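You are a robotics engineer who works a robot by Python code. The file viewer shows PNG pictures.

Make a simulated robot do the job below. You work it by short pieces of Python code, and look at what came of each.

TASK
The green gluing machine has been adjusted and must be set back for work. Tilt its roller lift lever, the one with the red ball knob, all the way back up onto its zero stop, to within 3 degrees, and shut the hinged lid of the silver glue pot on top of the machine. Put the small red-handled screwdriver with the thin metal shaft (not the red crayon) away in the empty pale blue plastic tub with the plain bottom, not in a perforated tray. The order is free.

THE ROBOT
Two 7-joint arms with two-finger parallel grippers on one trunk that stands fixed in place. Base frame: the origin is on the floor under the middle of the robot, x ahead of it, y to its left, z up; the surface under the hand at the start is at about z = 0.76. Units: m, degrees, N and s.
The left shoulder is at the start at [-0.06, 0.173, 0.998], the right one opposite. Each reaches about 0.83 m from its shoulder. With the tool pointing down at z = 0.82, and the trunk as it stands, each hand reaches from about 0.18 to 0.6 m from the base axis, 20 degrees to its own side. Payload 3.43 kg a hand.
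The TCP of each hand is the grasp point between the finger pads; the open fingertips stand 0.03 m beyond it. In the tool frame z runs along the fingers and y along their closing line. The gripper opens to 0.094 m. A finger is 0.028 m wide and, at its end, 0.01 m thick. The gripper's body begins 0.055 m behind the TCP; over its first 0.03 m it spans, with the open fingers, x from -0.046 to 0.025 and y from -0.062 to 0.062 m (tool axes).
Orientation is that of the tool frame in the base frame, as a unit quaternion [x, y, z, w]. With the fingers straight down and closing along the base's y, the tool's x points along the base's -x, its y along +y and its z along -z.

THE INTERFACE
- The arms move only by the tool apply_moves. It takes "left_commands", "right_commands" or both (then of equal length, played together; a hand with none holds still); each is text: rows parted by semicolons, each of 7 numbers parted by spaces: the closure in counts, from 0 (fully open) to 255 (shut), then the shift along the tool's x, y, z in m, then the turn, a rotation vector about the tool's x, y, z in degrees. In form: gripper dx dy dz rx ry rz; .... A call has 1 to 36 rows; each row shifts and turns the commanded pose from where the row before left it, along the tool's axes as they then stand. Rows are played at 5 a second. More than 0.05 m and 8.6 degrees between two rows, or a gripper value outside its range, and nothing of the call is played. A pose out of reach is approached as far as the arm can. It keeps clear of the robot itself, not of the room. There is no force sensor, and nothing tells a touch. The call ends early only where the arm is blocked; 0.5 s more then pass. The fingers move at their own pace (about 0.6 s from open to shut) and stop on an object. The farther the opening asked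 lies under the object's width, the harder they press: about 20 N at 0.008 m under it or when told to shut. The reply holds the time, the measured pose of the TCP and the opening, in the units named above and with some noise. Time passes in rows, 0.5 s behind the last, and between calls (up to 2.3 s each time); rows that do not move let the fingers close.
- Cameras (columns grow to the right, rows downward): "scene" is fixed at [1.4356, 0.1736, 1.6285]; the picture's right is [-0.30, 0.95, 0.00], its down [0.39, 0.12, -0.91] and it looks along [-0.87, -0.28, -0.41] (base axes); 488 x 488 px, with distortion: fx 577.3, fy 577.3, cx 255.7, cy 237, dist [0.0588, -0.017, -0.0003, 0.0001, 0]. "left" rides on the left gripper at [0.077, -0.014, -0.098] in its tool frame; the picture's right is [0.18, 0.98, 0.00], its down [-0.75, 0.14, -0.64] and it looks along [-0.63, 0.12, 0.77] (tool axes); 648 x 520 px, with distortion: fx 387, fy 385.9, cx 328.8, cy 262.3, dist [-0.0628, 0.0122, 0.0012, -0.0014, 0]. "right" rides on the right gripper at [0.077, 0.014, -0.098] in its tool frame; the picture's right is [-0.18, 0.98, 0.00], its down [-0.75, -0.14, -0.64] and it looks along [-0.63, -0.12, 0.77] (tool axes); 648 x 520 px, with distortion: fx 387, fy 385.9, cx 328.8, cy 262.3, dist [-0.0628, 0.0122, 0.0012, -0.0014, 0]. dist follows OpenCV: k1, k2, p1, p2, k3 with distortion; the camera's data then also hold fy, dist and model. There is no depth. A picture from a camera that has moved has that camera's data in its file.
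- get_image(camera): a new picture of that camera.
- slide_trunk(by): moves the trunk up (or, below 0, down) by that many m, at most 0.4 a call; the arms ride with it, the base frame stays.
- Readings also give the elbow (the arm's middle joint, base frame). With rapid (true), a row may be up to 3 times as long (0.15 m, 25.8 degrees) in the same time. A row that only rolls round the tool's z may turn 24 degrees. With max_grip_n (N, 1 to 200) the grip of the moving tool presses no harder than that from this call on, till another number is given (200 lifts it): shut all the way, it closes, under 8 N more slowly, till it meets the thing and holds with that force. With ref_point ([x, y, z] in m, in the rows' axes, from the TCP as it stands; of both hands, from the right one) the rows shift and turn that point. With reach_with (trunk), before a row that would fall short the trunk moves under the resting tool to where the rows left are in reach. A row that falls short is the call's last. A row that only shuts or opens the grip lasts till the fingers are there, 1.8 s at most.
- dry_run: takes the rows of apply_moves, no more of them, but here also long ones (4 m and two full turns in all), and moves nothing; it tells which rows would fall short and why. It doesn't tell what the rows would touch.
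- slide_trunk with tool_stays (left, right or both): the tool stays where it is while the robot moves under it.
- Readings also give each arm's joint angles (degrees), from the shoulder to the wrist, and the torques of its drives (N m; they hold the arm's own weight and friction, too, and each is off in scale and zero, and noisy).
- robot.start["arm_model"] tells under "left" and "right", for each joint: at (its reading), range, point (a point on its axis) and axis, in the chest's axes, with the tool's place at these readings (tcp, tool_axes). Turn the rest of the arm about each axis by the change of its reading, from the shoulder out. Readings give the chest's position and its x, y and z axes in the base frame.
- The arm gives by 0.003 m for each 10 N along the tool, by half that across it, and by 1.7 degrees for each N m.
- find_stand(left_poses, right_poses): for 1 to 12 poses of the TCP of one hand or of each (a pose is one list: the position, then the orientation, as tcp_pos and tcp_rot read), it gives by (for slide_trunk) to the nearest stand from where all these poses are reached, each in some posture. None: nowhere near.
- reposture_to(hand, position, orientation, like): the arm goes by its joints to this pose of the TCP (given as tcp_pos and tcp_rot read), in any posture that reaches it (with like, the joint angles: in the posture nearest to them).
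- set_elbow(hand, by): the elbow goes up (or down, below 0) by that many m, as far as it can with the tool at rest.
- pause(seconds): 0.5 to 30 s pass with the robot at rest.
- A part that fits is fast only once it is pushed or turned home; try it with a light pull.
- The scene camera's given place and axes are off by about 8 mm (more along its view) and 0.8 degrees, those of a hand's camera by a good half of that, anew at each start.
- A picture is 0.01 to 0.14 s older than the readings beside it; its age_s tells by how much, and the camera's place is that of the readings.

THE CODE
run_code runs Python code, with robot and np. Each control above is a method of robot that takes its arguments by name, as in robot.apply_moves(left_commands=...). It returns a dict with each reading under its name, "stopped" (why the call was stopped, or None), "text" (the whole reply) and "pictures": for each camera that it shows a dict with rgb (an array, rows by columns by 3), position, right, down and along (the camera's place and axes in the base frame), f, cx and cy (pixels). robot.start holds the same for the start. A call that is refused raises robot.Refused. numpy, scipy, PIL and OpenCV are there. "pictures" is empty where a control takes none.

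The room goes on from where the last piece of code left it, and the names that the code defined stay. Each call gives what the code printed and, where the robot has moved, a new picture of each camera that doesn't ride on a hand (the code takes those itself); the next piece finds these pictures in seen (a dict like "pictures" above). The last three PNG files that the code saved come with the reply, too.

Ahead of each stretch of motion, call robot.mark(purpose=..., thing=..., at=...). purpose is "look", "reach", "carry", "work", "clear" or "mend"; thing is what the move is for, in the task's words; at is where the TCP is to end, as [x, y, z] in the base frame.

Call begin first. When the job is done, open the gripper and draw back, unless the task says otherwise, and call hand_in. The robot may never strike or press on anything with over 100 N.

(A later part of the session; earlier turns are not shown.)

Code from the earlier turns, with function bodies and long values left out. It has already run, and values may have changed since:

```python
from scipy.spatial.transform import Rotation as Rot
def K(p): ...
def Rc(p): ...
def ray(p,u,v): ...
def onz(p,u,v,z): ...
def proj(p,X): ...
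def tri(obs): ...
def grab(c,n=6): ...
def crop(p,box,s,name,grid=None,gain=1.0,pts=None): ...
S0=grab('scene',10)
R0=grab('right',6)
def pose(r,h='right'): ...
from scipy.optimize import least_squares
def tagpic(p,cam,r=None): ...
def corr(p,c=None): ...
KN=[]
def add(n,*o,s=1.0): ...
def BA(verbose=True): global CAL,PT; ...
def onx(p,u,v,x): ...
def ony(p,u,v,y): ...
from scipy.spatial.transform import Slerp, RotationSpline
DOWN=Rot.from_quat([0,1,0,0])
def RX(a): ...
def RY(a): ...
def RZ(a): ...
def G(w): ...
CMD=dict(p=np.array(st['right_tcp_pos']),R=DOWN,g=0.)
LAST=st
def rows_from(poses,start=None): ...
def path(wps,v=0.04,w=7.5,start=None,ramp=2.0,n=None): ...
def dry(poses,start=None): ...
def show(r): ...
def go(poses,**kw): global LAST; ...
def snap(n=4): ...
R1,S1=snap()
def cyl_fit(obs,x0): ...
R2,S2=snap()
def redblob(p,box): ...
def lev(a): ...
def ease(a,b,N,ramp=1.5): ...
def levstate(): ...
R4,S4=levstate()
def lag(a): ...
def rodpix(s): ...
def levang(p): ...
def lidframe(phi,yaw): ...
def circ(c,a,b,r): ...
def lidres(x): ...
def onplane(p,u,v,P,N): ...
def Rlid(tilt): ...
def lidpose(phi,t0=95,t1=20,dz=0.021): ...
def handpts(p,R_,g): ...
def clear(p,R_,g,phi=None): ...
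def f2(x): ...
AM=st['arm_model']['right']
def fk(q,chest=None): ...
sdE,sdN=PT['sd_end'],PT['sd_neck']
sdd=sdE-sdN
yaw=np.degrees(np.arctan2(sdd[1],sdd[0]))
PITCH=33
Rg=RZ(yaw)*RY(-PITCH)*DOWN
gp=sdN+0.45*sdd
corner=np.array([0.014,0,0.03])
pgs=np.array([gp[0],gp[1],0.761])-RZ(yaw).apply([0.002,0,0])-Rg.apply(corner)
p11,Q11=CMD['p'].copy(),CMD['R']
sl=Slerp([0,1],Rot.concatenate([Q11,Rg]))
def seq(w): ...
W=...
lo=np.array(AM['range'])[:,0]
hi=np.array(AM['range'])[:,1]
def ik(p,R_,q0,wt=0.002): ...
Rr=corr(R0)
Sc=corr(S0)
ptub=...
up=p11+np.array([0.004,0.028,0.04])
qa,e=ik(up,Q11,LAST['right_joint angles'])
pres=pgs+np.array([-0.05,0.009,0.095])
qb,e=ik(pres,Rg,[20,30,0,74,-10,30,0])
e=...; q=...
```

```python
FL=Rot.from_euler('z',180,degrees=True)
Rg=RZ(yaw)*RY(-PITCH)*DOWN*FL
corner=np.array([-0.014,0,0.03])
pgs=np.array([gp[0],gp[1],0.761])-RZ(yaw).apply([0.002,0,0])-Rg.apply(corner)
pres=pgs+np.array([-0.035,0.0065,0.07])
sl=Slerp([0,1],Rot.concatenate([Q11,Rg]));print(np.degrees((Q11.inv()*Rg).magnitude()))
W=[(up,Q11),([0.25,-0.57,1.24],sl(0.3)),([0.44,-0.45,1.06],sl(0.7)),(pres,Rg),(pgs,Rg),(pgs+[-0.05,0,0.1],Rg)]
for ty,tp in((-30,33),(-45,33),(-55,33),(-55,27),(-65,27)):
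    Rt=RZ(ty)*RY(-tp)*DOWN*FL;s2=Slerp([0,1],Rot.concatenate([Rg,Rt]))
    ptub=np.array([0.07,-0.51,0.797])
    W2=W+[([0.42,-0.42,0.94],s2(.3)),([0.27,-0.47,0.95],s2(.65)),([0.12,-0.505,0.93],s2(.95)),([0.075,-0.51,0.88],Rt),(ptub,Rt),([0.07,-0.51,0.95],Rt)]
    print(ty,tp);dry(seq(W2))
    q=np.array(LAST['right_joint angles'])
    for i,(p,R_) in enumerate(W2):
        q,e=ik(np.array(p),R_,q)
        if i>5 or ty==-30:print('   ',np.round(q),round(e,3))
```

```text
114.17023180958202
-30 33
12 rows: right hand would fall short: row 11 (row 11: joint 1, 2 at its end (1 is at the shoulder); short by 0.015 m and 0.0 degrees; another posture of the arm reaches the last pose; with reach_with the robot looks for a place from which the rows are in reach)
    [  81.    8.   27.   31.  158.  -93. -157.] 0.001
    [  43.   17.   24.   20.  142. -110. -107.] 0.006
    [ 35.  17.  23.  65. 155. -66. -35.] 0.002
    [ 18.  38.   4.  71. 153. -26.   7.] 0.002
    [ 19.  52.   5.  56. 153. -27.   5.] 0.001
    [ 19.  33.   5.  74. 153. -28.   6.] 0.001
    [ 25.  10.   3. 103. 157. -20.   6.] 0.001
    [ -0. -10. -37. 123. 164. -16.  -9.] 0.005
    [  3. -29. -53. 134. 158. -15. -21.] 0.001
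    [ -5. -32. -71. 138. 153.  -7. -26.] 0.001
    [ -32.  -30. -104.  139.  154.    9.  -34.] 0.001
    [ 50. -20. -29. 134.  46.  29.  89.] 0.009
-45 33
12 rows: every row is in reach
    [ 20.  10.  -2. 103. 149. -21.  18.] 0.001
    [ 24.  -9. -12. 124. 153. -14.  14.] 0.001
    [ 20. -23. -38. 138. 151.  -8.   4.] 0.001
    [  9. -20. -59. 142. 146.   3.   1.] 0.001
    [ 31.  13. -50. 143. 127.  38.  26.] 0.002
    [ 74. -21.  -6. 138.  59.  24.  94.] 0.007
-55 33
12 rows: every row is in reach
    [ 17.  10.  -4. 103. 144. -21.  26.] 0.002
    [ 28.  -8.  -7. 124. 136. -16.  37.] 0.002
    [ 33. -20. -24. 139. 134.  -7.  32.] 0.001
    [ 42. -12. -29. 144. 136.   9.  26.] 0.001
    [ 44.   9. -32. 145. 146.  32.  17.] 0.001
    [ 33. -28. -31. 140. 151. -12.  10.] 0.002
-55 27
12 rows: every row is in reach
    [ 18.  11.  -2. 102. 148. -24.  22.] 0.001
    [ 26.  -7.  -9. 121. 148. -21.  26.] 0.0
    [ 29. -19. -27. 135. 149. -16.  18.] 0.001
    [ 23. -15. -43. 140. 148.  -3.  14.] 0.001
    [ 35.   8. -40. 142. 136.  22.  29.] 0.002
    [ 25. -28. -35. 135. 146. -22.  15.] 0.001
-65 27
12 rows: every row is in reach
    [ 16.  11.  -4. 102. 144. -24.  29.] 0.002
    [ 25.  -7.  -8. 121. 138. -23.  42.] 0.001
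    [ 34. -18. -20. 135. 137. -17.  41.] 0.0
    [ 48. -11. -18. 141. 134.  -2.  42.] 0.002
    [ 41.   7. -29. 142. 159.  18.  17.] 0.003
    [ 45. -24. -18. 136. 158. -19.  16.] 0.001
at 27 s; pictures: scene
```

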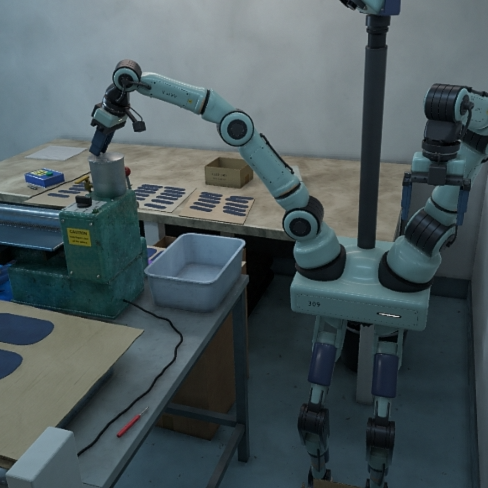

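```python
up=p11+np.array([0.006,0.03,0.036])
gq=G(0.04)
rows=[(p11+[0.001,0,-0.0005],Q11,gq),(p11+[0.001,0,-0.0005],Q11,gq)]
rows+=path([(p11-Q11.apply([0,0,0.02])+[0.002,0,0],Q11,gq),(up,Q11,gq)],v=0.025,ramp=1,start=dict(p=rows[-1][0],R=Q11,g=gq))
r=dry(rows)
if 'every row' in r['text']:
    robot.mark(purpose='clear',thing='hinged lid of the silver glue pot',at=up.tolist())
    go(rows)
    R12,S12=snap(8)
    print(rodpix(S12))
    crop(R12,(0,0,648,400),2,'a.png',20,1.0)
    crop(S12,(70,100,190,200),10,'b.png',10,1.3)
    pa=path([([0.23,-0.54,1.22],sl(0.3),G(.04)),([0.43,-0.44,1.05],sl(0.72),G(.04)),(pres,Rg,G(.04))],v=0.046,w=8)
    q=np.array(LAST['right_joint angles'])
    for x in pa:
        q,e=ik(x[0],x[1],q);print(x[0],clear(*x,0),np.round(q))
    dry(pa)
```

```text
5 rows: every row is in reach
{'clock': 28.6, 'stopped': None, 'right_tcp_pos': [0.1163, -0.6655, 1.2606], 'right_finger_gap': 0.0407, 'right_joint angles': [81.4, 6.7, 26.7, 34.0, 158.2, -91.2, -155.9], 'right_joint torques': [-0.91, -13.78, 1.01, -5.55, -0.31, 0.39, 0.06], 'right_elbow': [0.0072, -0.3417, 1.2664], 'chest position': [-0.0883, -0.0007, 1.0029]}
err [ 0.0003 -0.001  -0.0028] [0.0957 0.1987 0.1141]
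[127.79 127.92 128.03 128.18 128.89 129.19 128.8  128.93]
[ 0.1238 -0.6535  1.2623] [0.039 0.033 0.042 0.105] [  81.    5.   27.   37.  159.  -91. -152.]
[ 0.1425 -0.6285  1.2578] [0.034 0.051 0.038 0.119] [  79.    2.   28.   41.  159.  -92. -143.]
[ 0.1676 -0.5983  1.249 ] [0.042 0.083 0.045 0.136] [  77.   -0.   31.   47.  159.  -93. -131.]
[ 0.1937 -0.5708  1.2376] [0.068 0.121 0.071 0.161] [  75.   -2.   33.   51.  159.  -93. -118.]
[ 0.221  -0.5468  1.2244] [0.105 0.16  0.106 0.191] [  73.   -2.   37.   54.  159.  -93. -106.]
[ 0.2503 -0.5262  1.2087] [0.144 0.189 0.145 0.225] [ 70.  -1.  40.  56. 158. -92. -93.]
[ 0.2823 -0.5076  1.187 ] [0.166 0.214 0.169 0.252] [ 67.   1.  42.  60. 157. -89. -81.]
[ 0.3147 -0.4911  1.1614] [0.191 0.239 0.192 0.279] [ 63.   4.  44.  63. 156. -85. -69.]
[ 0.3463 -0.4765  1.1338] [0.215 0.262 0.217 0.307] [ 60.   6.  45.  66. 154. -80. -57.]
[ 0.3771 -0.4631  1.1047] [0.234 0.281 0.235 0.332] [ 57.  10.  45.  68. 152. -75. -47.]
[ 0.407  -0.4502  1.0745] [0.252 0.302 0.253 0.348] [ 53.  13.  44.  71. 150. -69. -36.]
[ 0.436  -0.4373  1.0434] [0.277 0.327 0.274 0.364] [ 50.  17.  43.  73. 147. -62. -26.]
[ 0.4636 -0.4249  1.0109] [0.307 0.358 0.296 0.386] [ 46.  21.  41.  74. 144. -56. -16.]
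[ 0.4899 -0.4133  0.9769] [0.34  0.391 0.318 0.411] [ 42.  25.  38.  74. 140. -50.  -7.]
[ 0.5148 -0.4026  0.9417] [0.377 0.427 0.339 0.439] [ 38.  30.  35.  74. 137. -44.   2.]
[ 0.5384 -0.3929  0.9054] [0.415 0.465 0.36  0.47 ] [ 34.  34.  31.  73. 133. -38.  11.]
[ 0.5559 -0.386   0.8764] [0.447 0.496 0.376 0.496] [ 31.  38.  27.  72. 130. -34.  18.]
[ 0.5632 -0.3832  0.8638] [0.461 0.51  0.383 0.507] [ 30.  40.  25.  71. 129. -32.  21.]
18 rows: every row is in reach
at 29 s; pictures: scene, a.png, b.png
```

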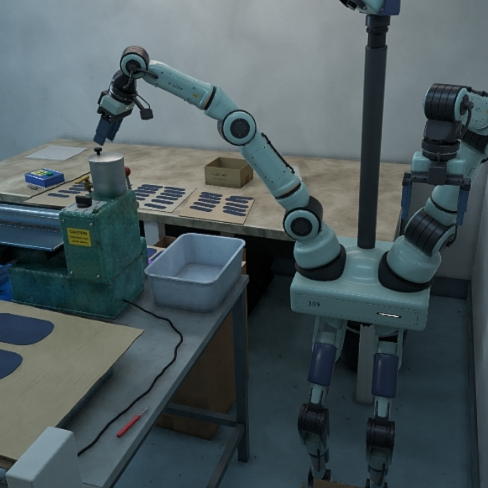

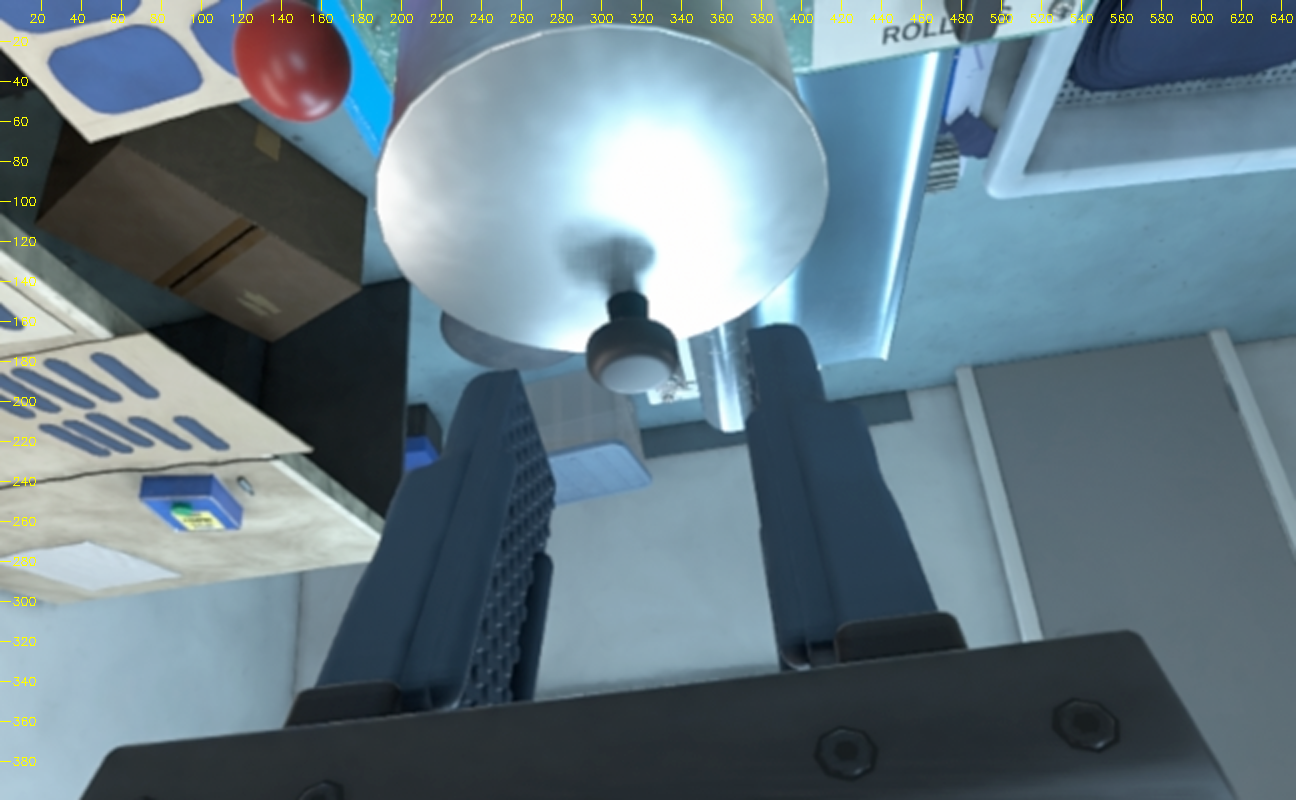

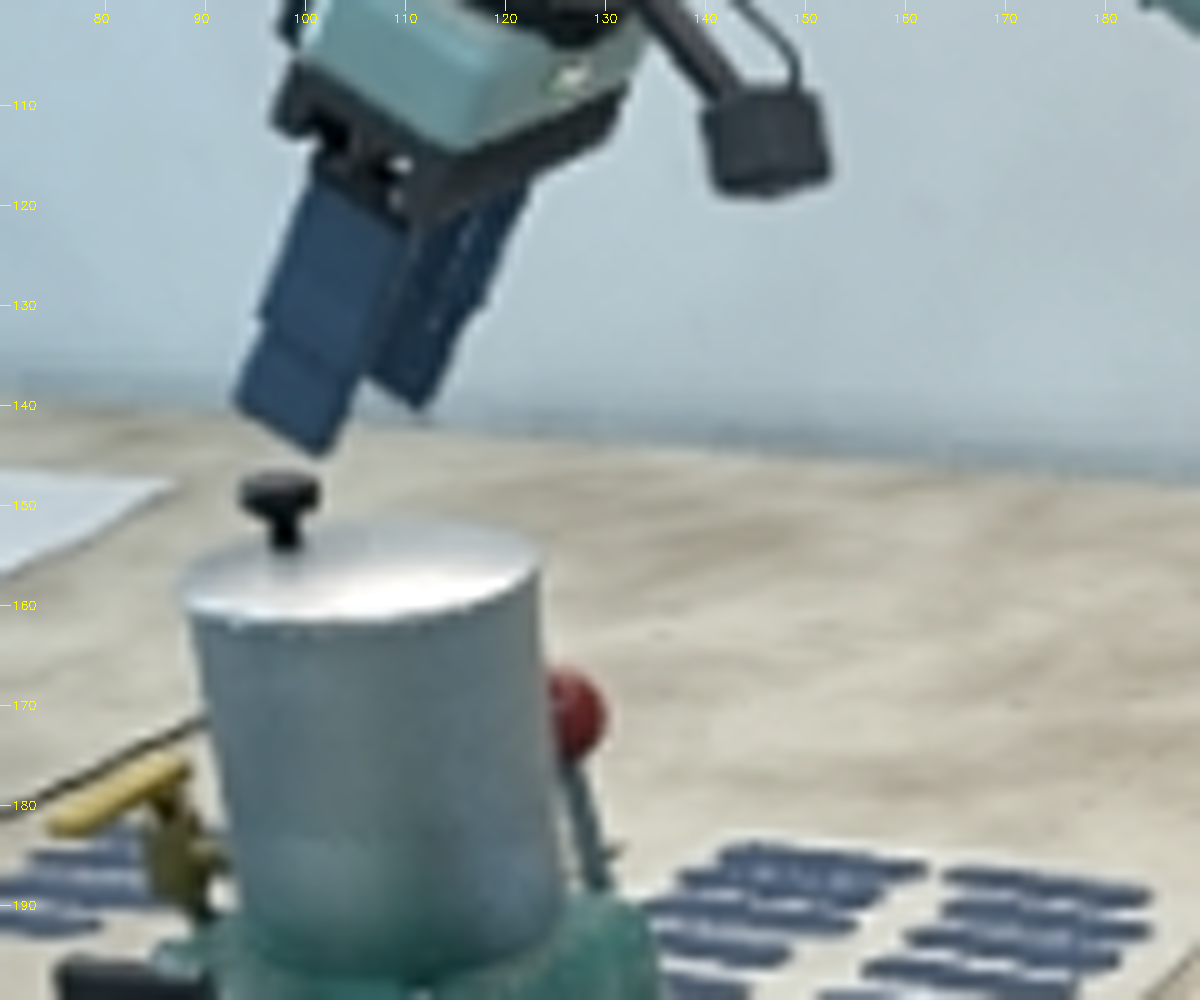

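```python
Sc=corr(S0);R1c=corr(R1);R2c=corr(R2);R4c=corr(R4)
print('scene',[onz(Sc,u,v,0.854) for u,v in[(143.5,330),(125,352),(110,367),(85,395),(58,424)]])
print('R1',[onz(R1c,u,v,0.854) for u,v in[(419,72.5),(415,87),(412,110),(407,128),(401,162)]])
print('R4',[onz(R4c,u,v,0.854) for u,v in[(615,37),(595,72),(570,117),(550,154)]])
P=handpts(pgs,Rg,G(.035));i=np.argsort(P[:,1])[:6];print(P[i]);print(pgs,P[:,2].min())
crop(S0,(0,300,200,488),6,'a.png',10,1.3)
```

```text
scene [array([ 0.394 , -0.4589,  0.854 ]), array([ 0.486 , -0.4573,  0.854 ]), array([ 0.5441, -0.4613,  0.854 ]), array([ 0.6397, -0.4622,  0.854 ]), array([ 0.7264, -0.4649,  0.854 ])]
R1 [array([ 0.3943, -0.459 ,  0.854 ]), array([ 0.4371, -0.4615,  0.854 ]), array([ 0.5207, -0.4598,  0.854 ]), array([ 0.6001, -0.4638,  0.854 ]), array([ 0.8121, -0.465 ,  0.854 ])]
R4 [array([ 0.3917, -0.4586,  0.854 ]), array([ 0.4693, -0.4605,  0.854 ]), array([ 0.6178, -0.463 ,  0.854 ]), array([ 0.8188, -0.4649,  0.854 ])]
[[ 0.5773 -0.4519  0.8535]
 [ 0.5612 -0.4489  0.8787]
 [ 0.5578 -0.4482  0.8406]
 [ 0.5479 -0.4463  0.8997]
 [ 0.5417 -0.4452  0.8658]
 [ 0.5383 -0.4445  0.8277]]
[ 0.5982 -0.3897  0.7938] 0.761
at 29 s; pictures: a.png
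```

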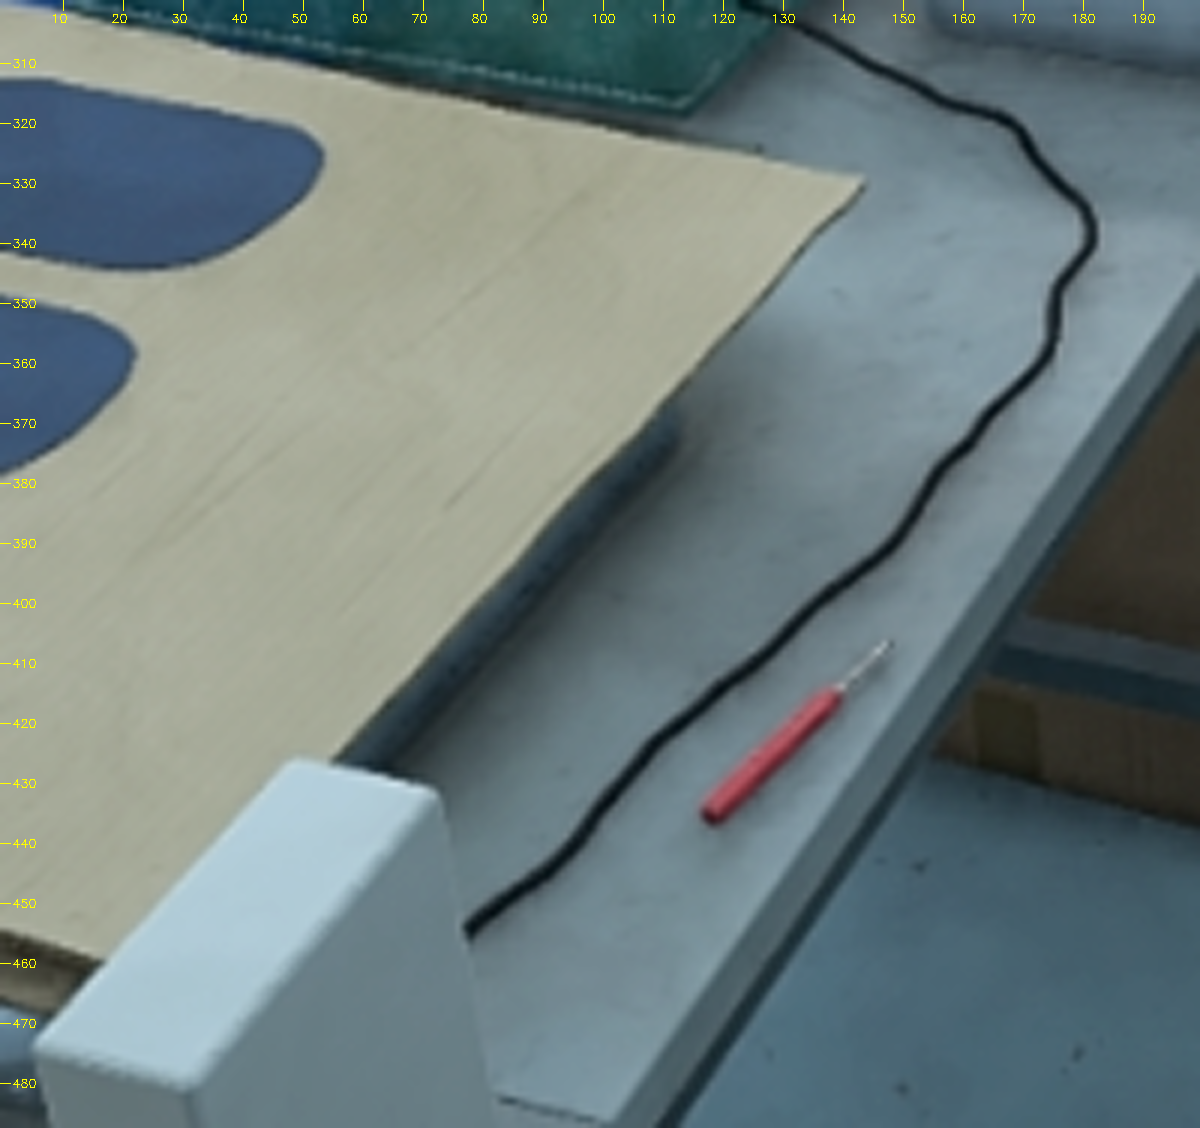

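```python
robot.mark(purpose='reach',thing='small red-handled screwdriver',at=pres.tolist())
go(pa)
R13,S13=snap()
R13c=corr(R13)
uv=proj(R13c,[sdE,sdN]);print(uv)
crop(R13,(0,0,648,400),2,'a.png',20,1.1,pts=uv)
crop(S13,(60,280,260,480),6,'b.png',10,1.3)
```

```text
{'clock': 32.6, 'stopped': None, 'right_tcp_pos': [0.562, -0.3828, 0.8661], 'right_finger_gap': 0.0407, 'right_joint angles': [32.4, 40.7, 30.0, 70.4, 125.4, -33.9, 22.9], 'right_joint torques': [-5.7, -19.33, 4.51, -4.96, -0.24, 0.63, 0.09], 'right_elbow': [0.1708, -0.3527, 1.1418], 'chest position': [-0.0885, -0.0009, 1.0021]}
err [-0.0012  0.0004  0.0023] [-0.0282  0.1002 -0.0911]
[[320.7134  95.3112]
 [338.618  210.2631]]
at 33 s; pictures: scene, a.png, b.png
```

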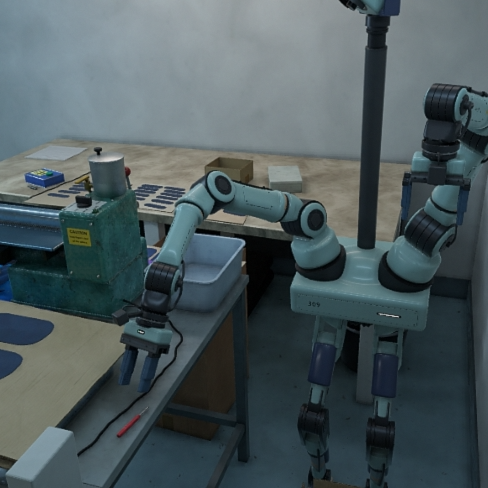

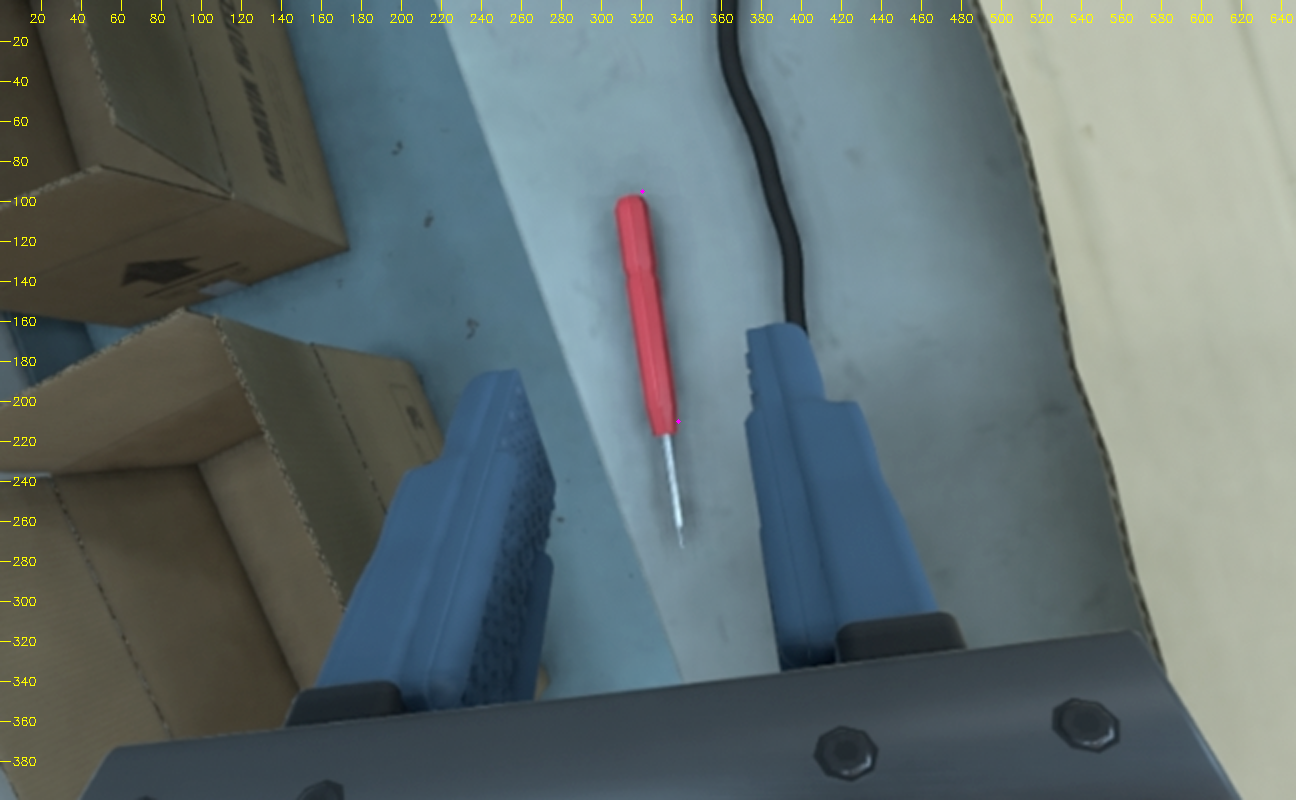

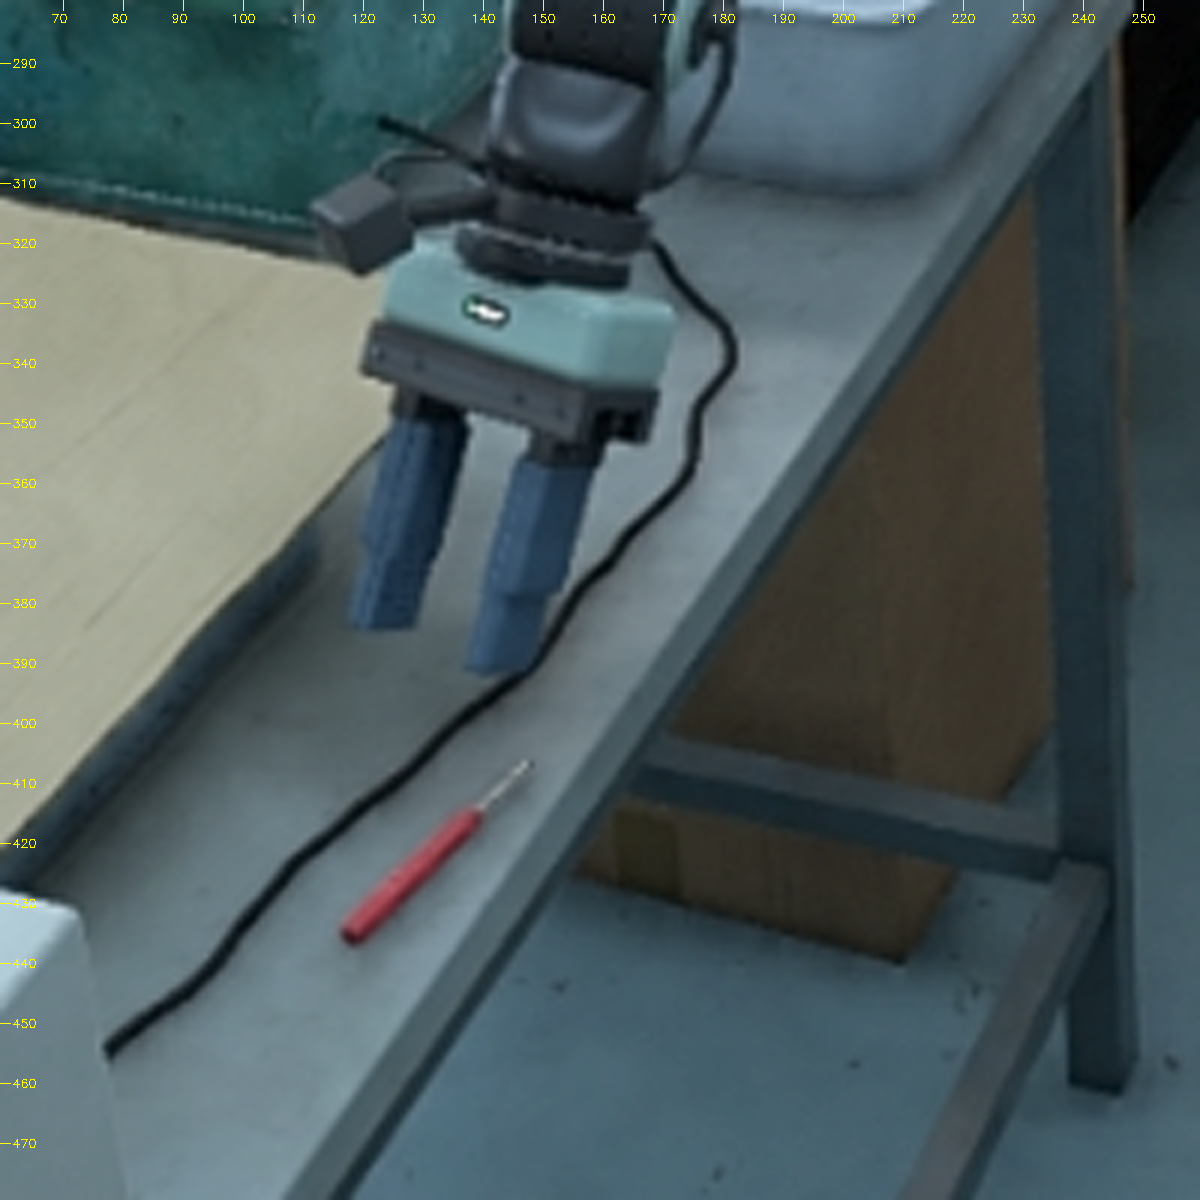

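```python
add('sd_end',(R13,315,97.5),s=1.0);add('sd_neck',(R13,332,216.5),s=1.0)
add('sd_tip',(R13,340.5,273),(S0,148,406.4),(R1,445,66),s=1.0)
for sy,uv in[(1,(122.6,384)),(-1,(142.4,391.3))]:
    X=R13['t']+R13['R']@[0,sy*.0258,.03];print(proj(corr(S13),X),uv);KN.append((S13,X,*uv,0.6))
BA()
R13c=corr(R13);sdE,sdN,sdT=PT['sd_end'],PT['sd_neck'],PT['sd_tip']
print('handle dia',15.3/387*np.linalg.norm(sdE*.5+sdN*.5-R13c['position'])*np.cos(np.radians(15)), 'yaw',np.degrees(np.arctan2(*(sdE-sdT)[1::-1])))
print('cable',[onz(R13c,u,v,.763) for u,v in[(380,70),(394,120),(396,155)]])
print('edge',[onz(R13c,u,v,.76) for u,v in[(222,10),(280,175),(338,335)]])
print('card',[onz(R13c,u,v,.854) for u,v in[(495,10),(530,150),(580,330)]])
crop(R13,(280,80,420,290),6,'a.png',10,1.1)
crop(S13,(105,360,165,445),14,'b.png',5,1.3,pts=proj(corr(S13),[R13['t']+R13['R']@[sx*.014,sy*.0203,.03] for sx in(-1,1) for sy in (-1,1)]))
```

```text
[124.4134 384.2004] (122.6, 384)
[143.724 391.424] (142.4, 391.3)
scene [-0.0013 -0.0017  0.0029] [-0.1852 -0.377   0.7147] hand [ 0.0007  0.0008 -0.0002] [ 0.2241  0.1933 -0.037 ]
ball [ 0.0376 -0.581   1.0981] [[-0.2, 0.2], [-0.4, -0.4], [0.0, 0.5]]
card [ 0.392  -0.4581  0.8538] [[-0.3, -0.4], [-0.5, 1.0], [-0.6, -0.4], [0.9, 0.4]]
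knob [ 0.1105 -0.5854  1.2412] [[0.1, -0.2], [-0.7, -0.7], [-0.1, 1.0]]
lamp [ 0.2495 -0.646   1.089 ] [[-0.3, -0.3], [0.2, -0.2], [-0.1, -0.1]]
mb [ 0.2458 -0.6329  0.7699] [[0.3, 0.2], [-0.2, 0.1]]
plug [ 0.1983 -0.6292  0.7992] [[-0.5, -0.2], [0.2, -0.2]]
rag [ 0.4002 -0.6193  0.7706] [[-0.2, 0.3], [0.1, -0.2]]
rust [ 0.0595 -0.6903  1.0546] [[-0.3, 1.8], [0.0, -0.1], [-0.0, 0.4], [-0.5, -1.0]]
screwA [ 0.0742 -0.7333  1.0879] [[-1.0, 1.0], [-0.0, -1.3], [0.5, -0.2]]
sd_end [ 0.6401 -0.3944  0.7663] [[-1.0, 0.2], [0.5, 0.2], [-0.0, 0.2]]
sd_neck [ 0.5738 -0.381   0.7653] [[0.3, -0.3], [1.1, -0.3], [0.3, -0.3]]
sd_tip [ 0.5409 -0.3747  0.765 ] [[0.4, -0.4], [0.6, -0.5], [1.3, -0.2]]
known [[0.5, 0.0], [0.5, 0.1], [0.1, -0.1], [-0.1, 0.0], [5.3, 0.9], [4.8, -1.3], [0.4, -1.4], [0.9, -0.3], [-0.4, 0.0], [0.0, 0.5], [0.3, 0.1], [-0.2, 0.1]]
handle dia 0.008706846502304216 yaw -11.260036917620546
cable [array([ 0.6424, -0.4339,  0.763 ]), array([ 0.6134, -0.4322,  0.763 ]), array([ 0.5945, -0.4269,  0.763 ])]
edge [array([ 0.7103, -0.3604,  0.76  ]), array([ 0.6076, -0.3594,  0.76  ]), array([ 0.504 , -0.3594,  0.76  ])]
card [array([ 0.618 , -0.4621,  0.854 ]), array([ 0.5707, -0.4589,  0.854 ]), array([ 0.5053, -0.458 ,  0.854 ])]
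at 33 s; pictures: a.png, b.png
```

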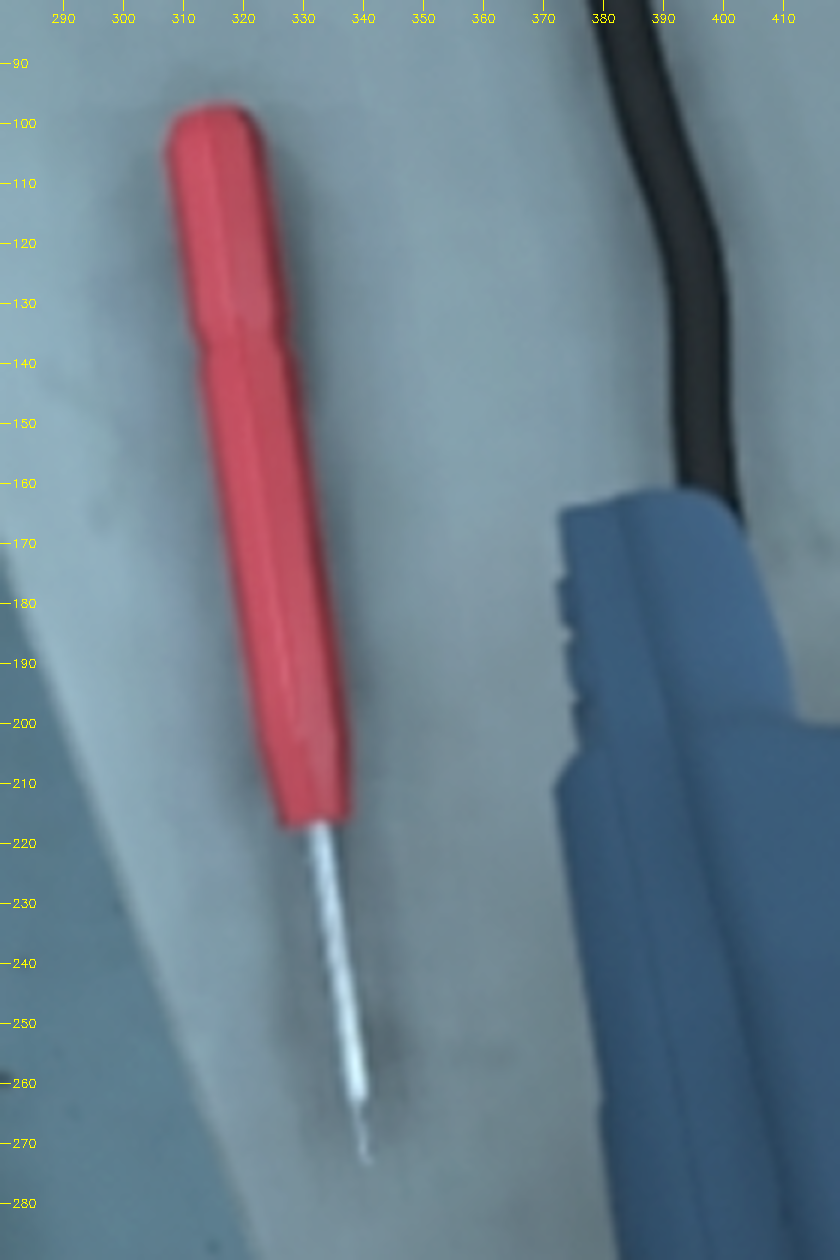

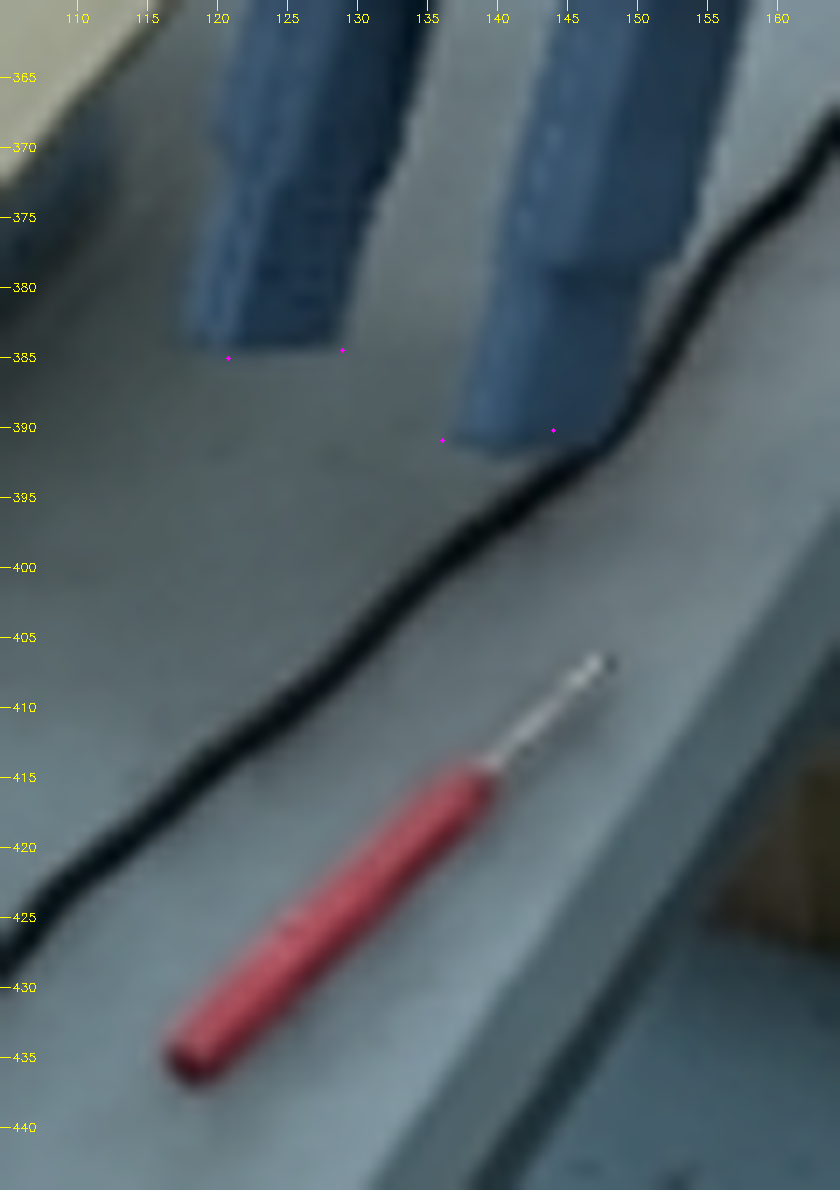

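```python
yaw=-11.3;PITCH=32
Rg=RZ(yaw)*RY(-PITCH)*DOWN*FL
gp=sdN+0.45*(sdE-sdN)
pgs=np.array([gp[0],gp[1],0.7608])-RZ(yaw).apply([0.002,0,0])-Rg.apply(corner)
print(gp,pgs)
pa=path([(pgs+[-0.006,0.001,0.022],Rg,G(.032)),(pgs,Rg,G(.03))],v=0.018,ramp=2)
r=dry(pa)
if 'every row' in r['text']:
    robot.mark(purpose='reach',thing='small red-handled screwdriver',at=pgs.tolist())
    go(pa)
    R14,S14=snap()
    R14c=corr(R14)
    print('corner',[R14['t']+R14['R']@[-.014,sy*.015,.03] for sy in(-1,1)])
    crop(R14,(160,60,500,360),4,'a.png',20,1.1,pts=proj(R14c,[sdE,sdN,sdT,gp]))
    crop(S14,(95,380,175,455),14,'b.png',5,1.3)
```

```text
[ 0.6037 -0.3871  0.7658] [ 0.5978 -0.3859  0.7937]
7 rows: every row is in reach
{'clock': 34.4, 'stopped': None, 'right_tcp_pos': [0.5995, -0.3853, 0.7937], 'right_finger_gap': 0.0299, 'right_joint angles': [29.0, 55.8, 29.5, 53.7, 124.0, -35.3, 18.6], 'right_joint torques': [-6.08, -19.8, 3.93, -4.69, -0.23, 0.72, 0.09], 'right_elbow': [0.2075, -0.3453, 1.0655], 'chest position': [-0.0889, 0.0, 1.0015]}
err [0.0017 0.0006 0.    ] [0.2187 0.0243 0.1405]
corner [array([ 0.6063, -0.3712,  0.7609]), array([ 0.6005, -0.4007,  0.7608])]
at 34 s; pictures: scene, a.png, b.png
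```

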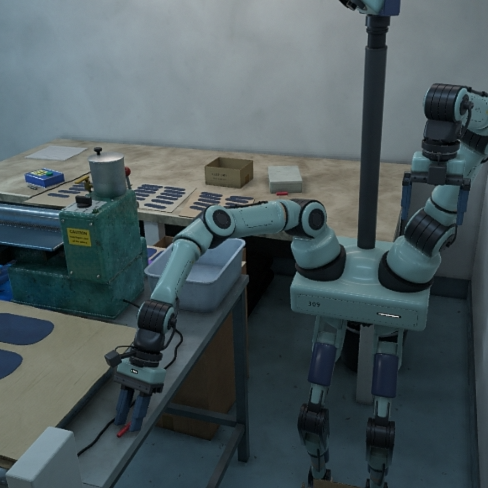

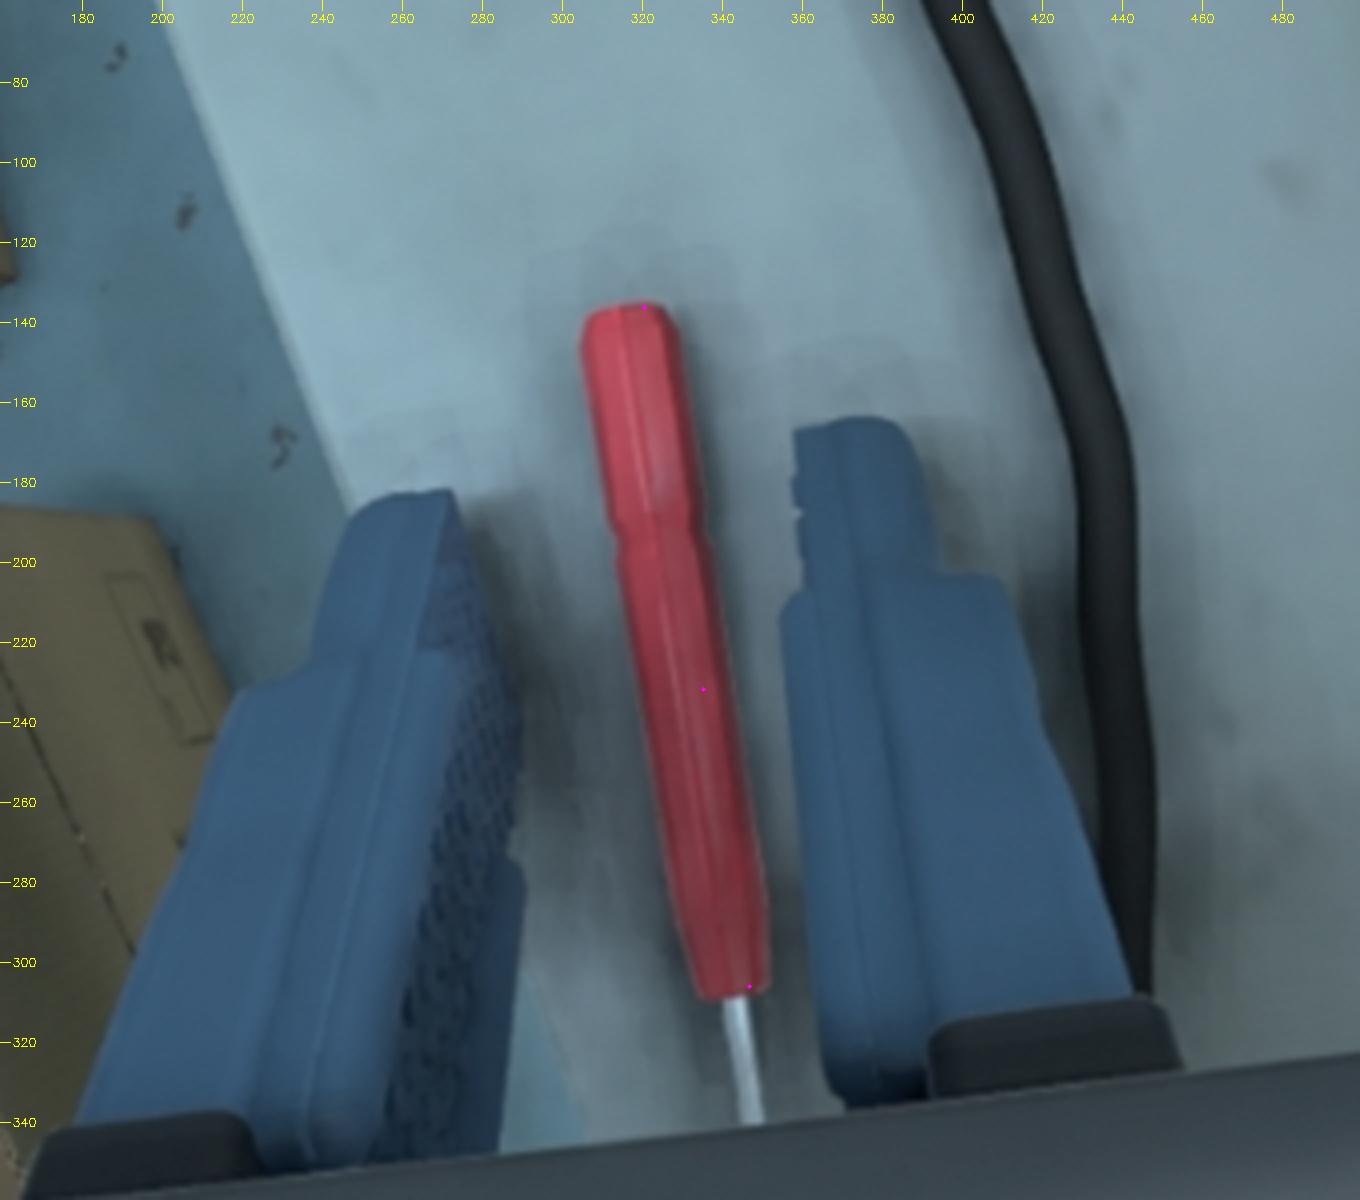

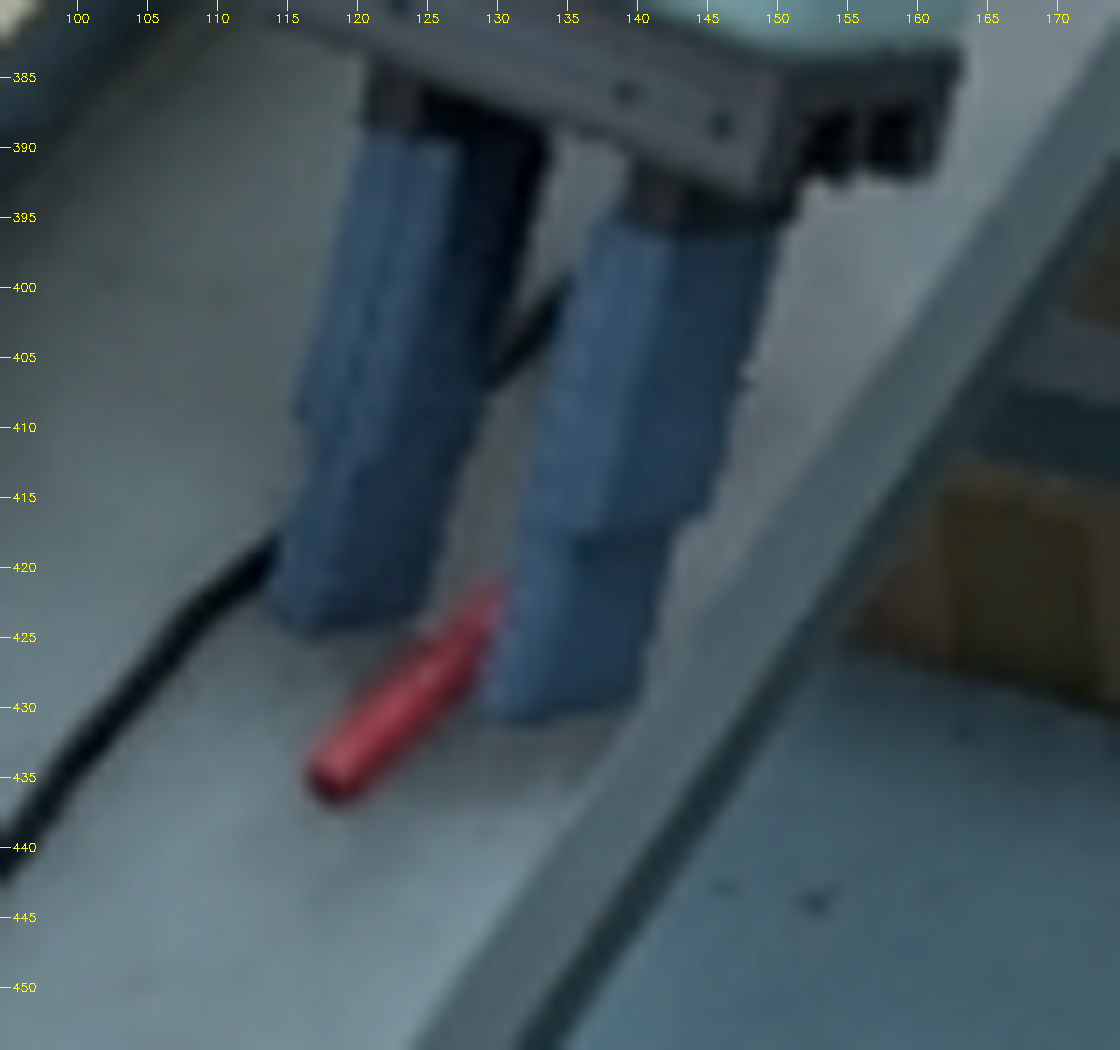

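```python
for z in(.760,.763,.766,.769):
    print(z,np.linalg.norm(onz(R13c,315,97.5,z)-onz(R13c,332,216.5,z)),np.linalg.norm(onz(R14c,316,135.5,z)-onz(R14c,342.5,308.5,z)))
pgs2=pgs+[-0.0003,-0.0012,0]
go([(pgs2,Rg,255),(pgs2,Rg,255)],max_grip_n=15)
R15,S15=snap(2)
crop(R15,(160,60,500,360),4,'a.png',20,1.1)
```

```text
0.76 0.06979377774273235 0.07156469162332918
0.763 0.06888444522478863 0.07020212382101518
0.766 0.06797511270684481 0.06883955601870119
0.769 0.0670657801889012 0.0674769882163872
{'clock': 35.7, 'stopped': None, 'right_tcp_pos': [0.5976, -0.3859, 0.7918], 'right_finger_gap': 0.0089, 'right_joint angles': [29.0, 55.7, 29.3, 53.9, 123.8, -35.3, 18.9], 'right_joint torques': [-5.77, -18.89, 4.14, -4.19, 0.03, 0.19, 0.03], 'right_elbow': [0.2072, -0.3424, 1.0627], 'chest position': [-0.0889, 0.0, 1.0015]}
err [ 0.0001  0.0012 -0.0019] [-0.0005  0.046   0.0777]
at 36 s; pictures: scene, a.png
```

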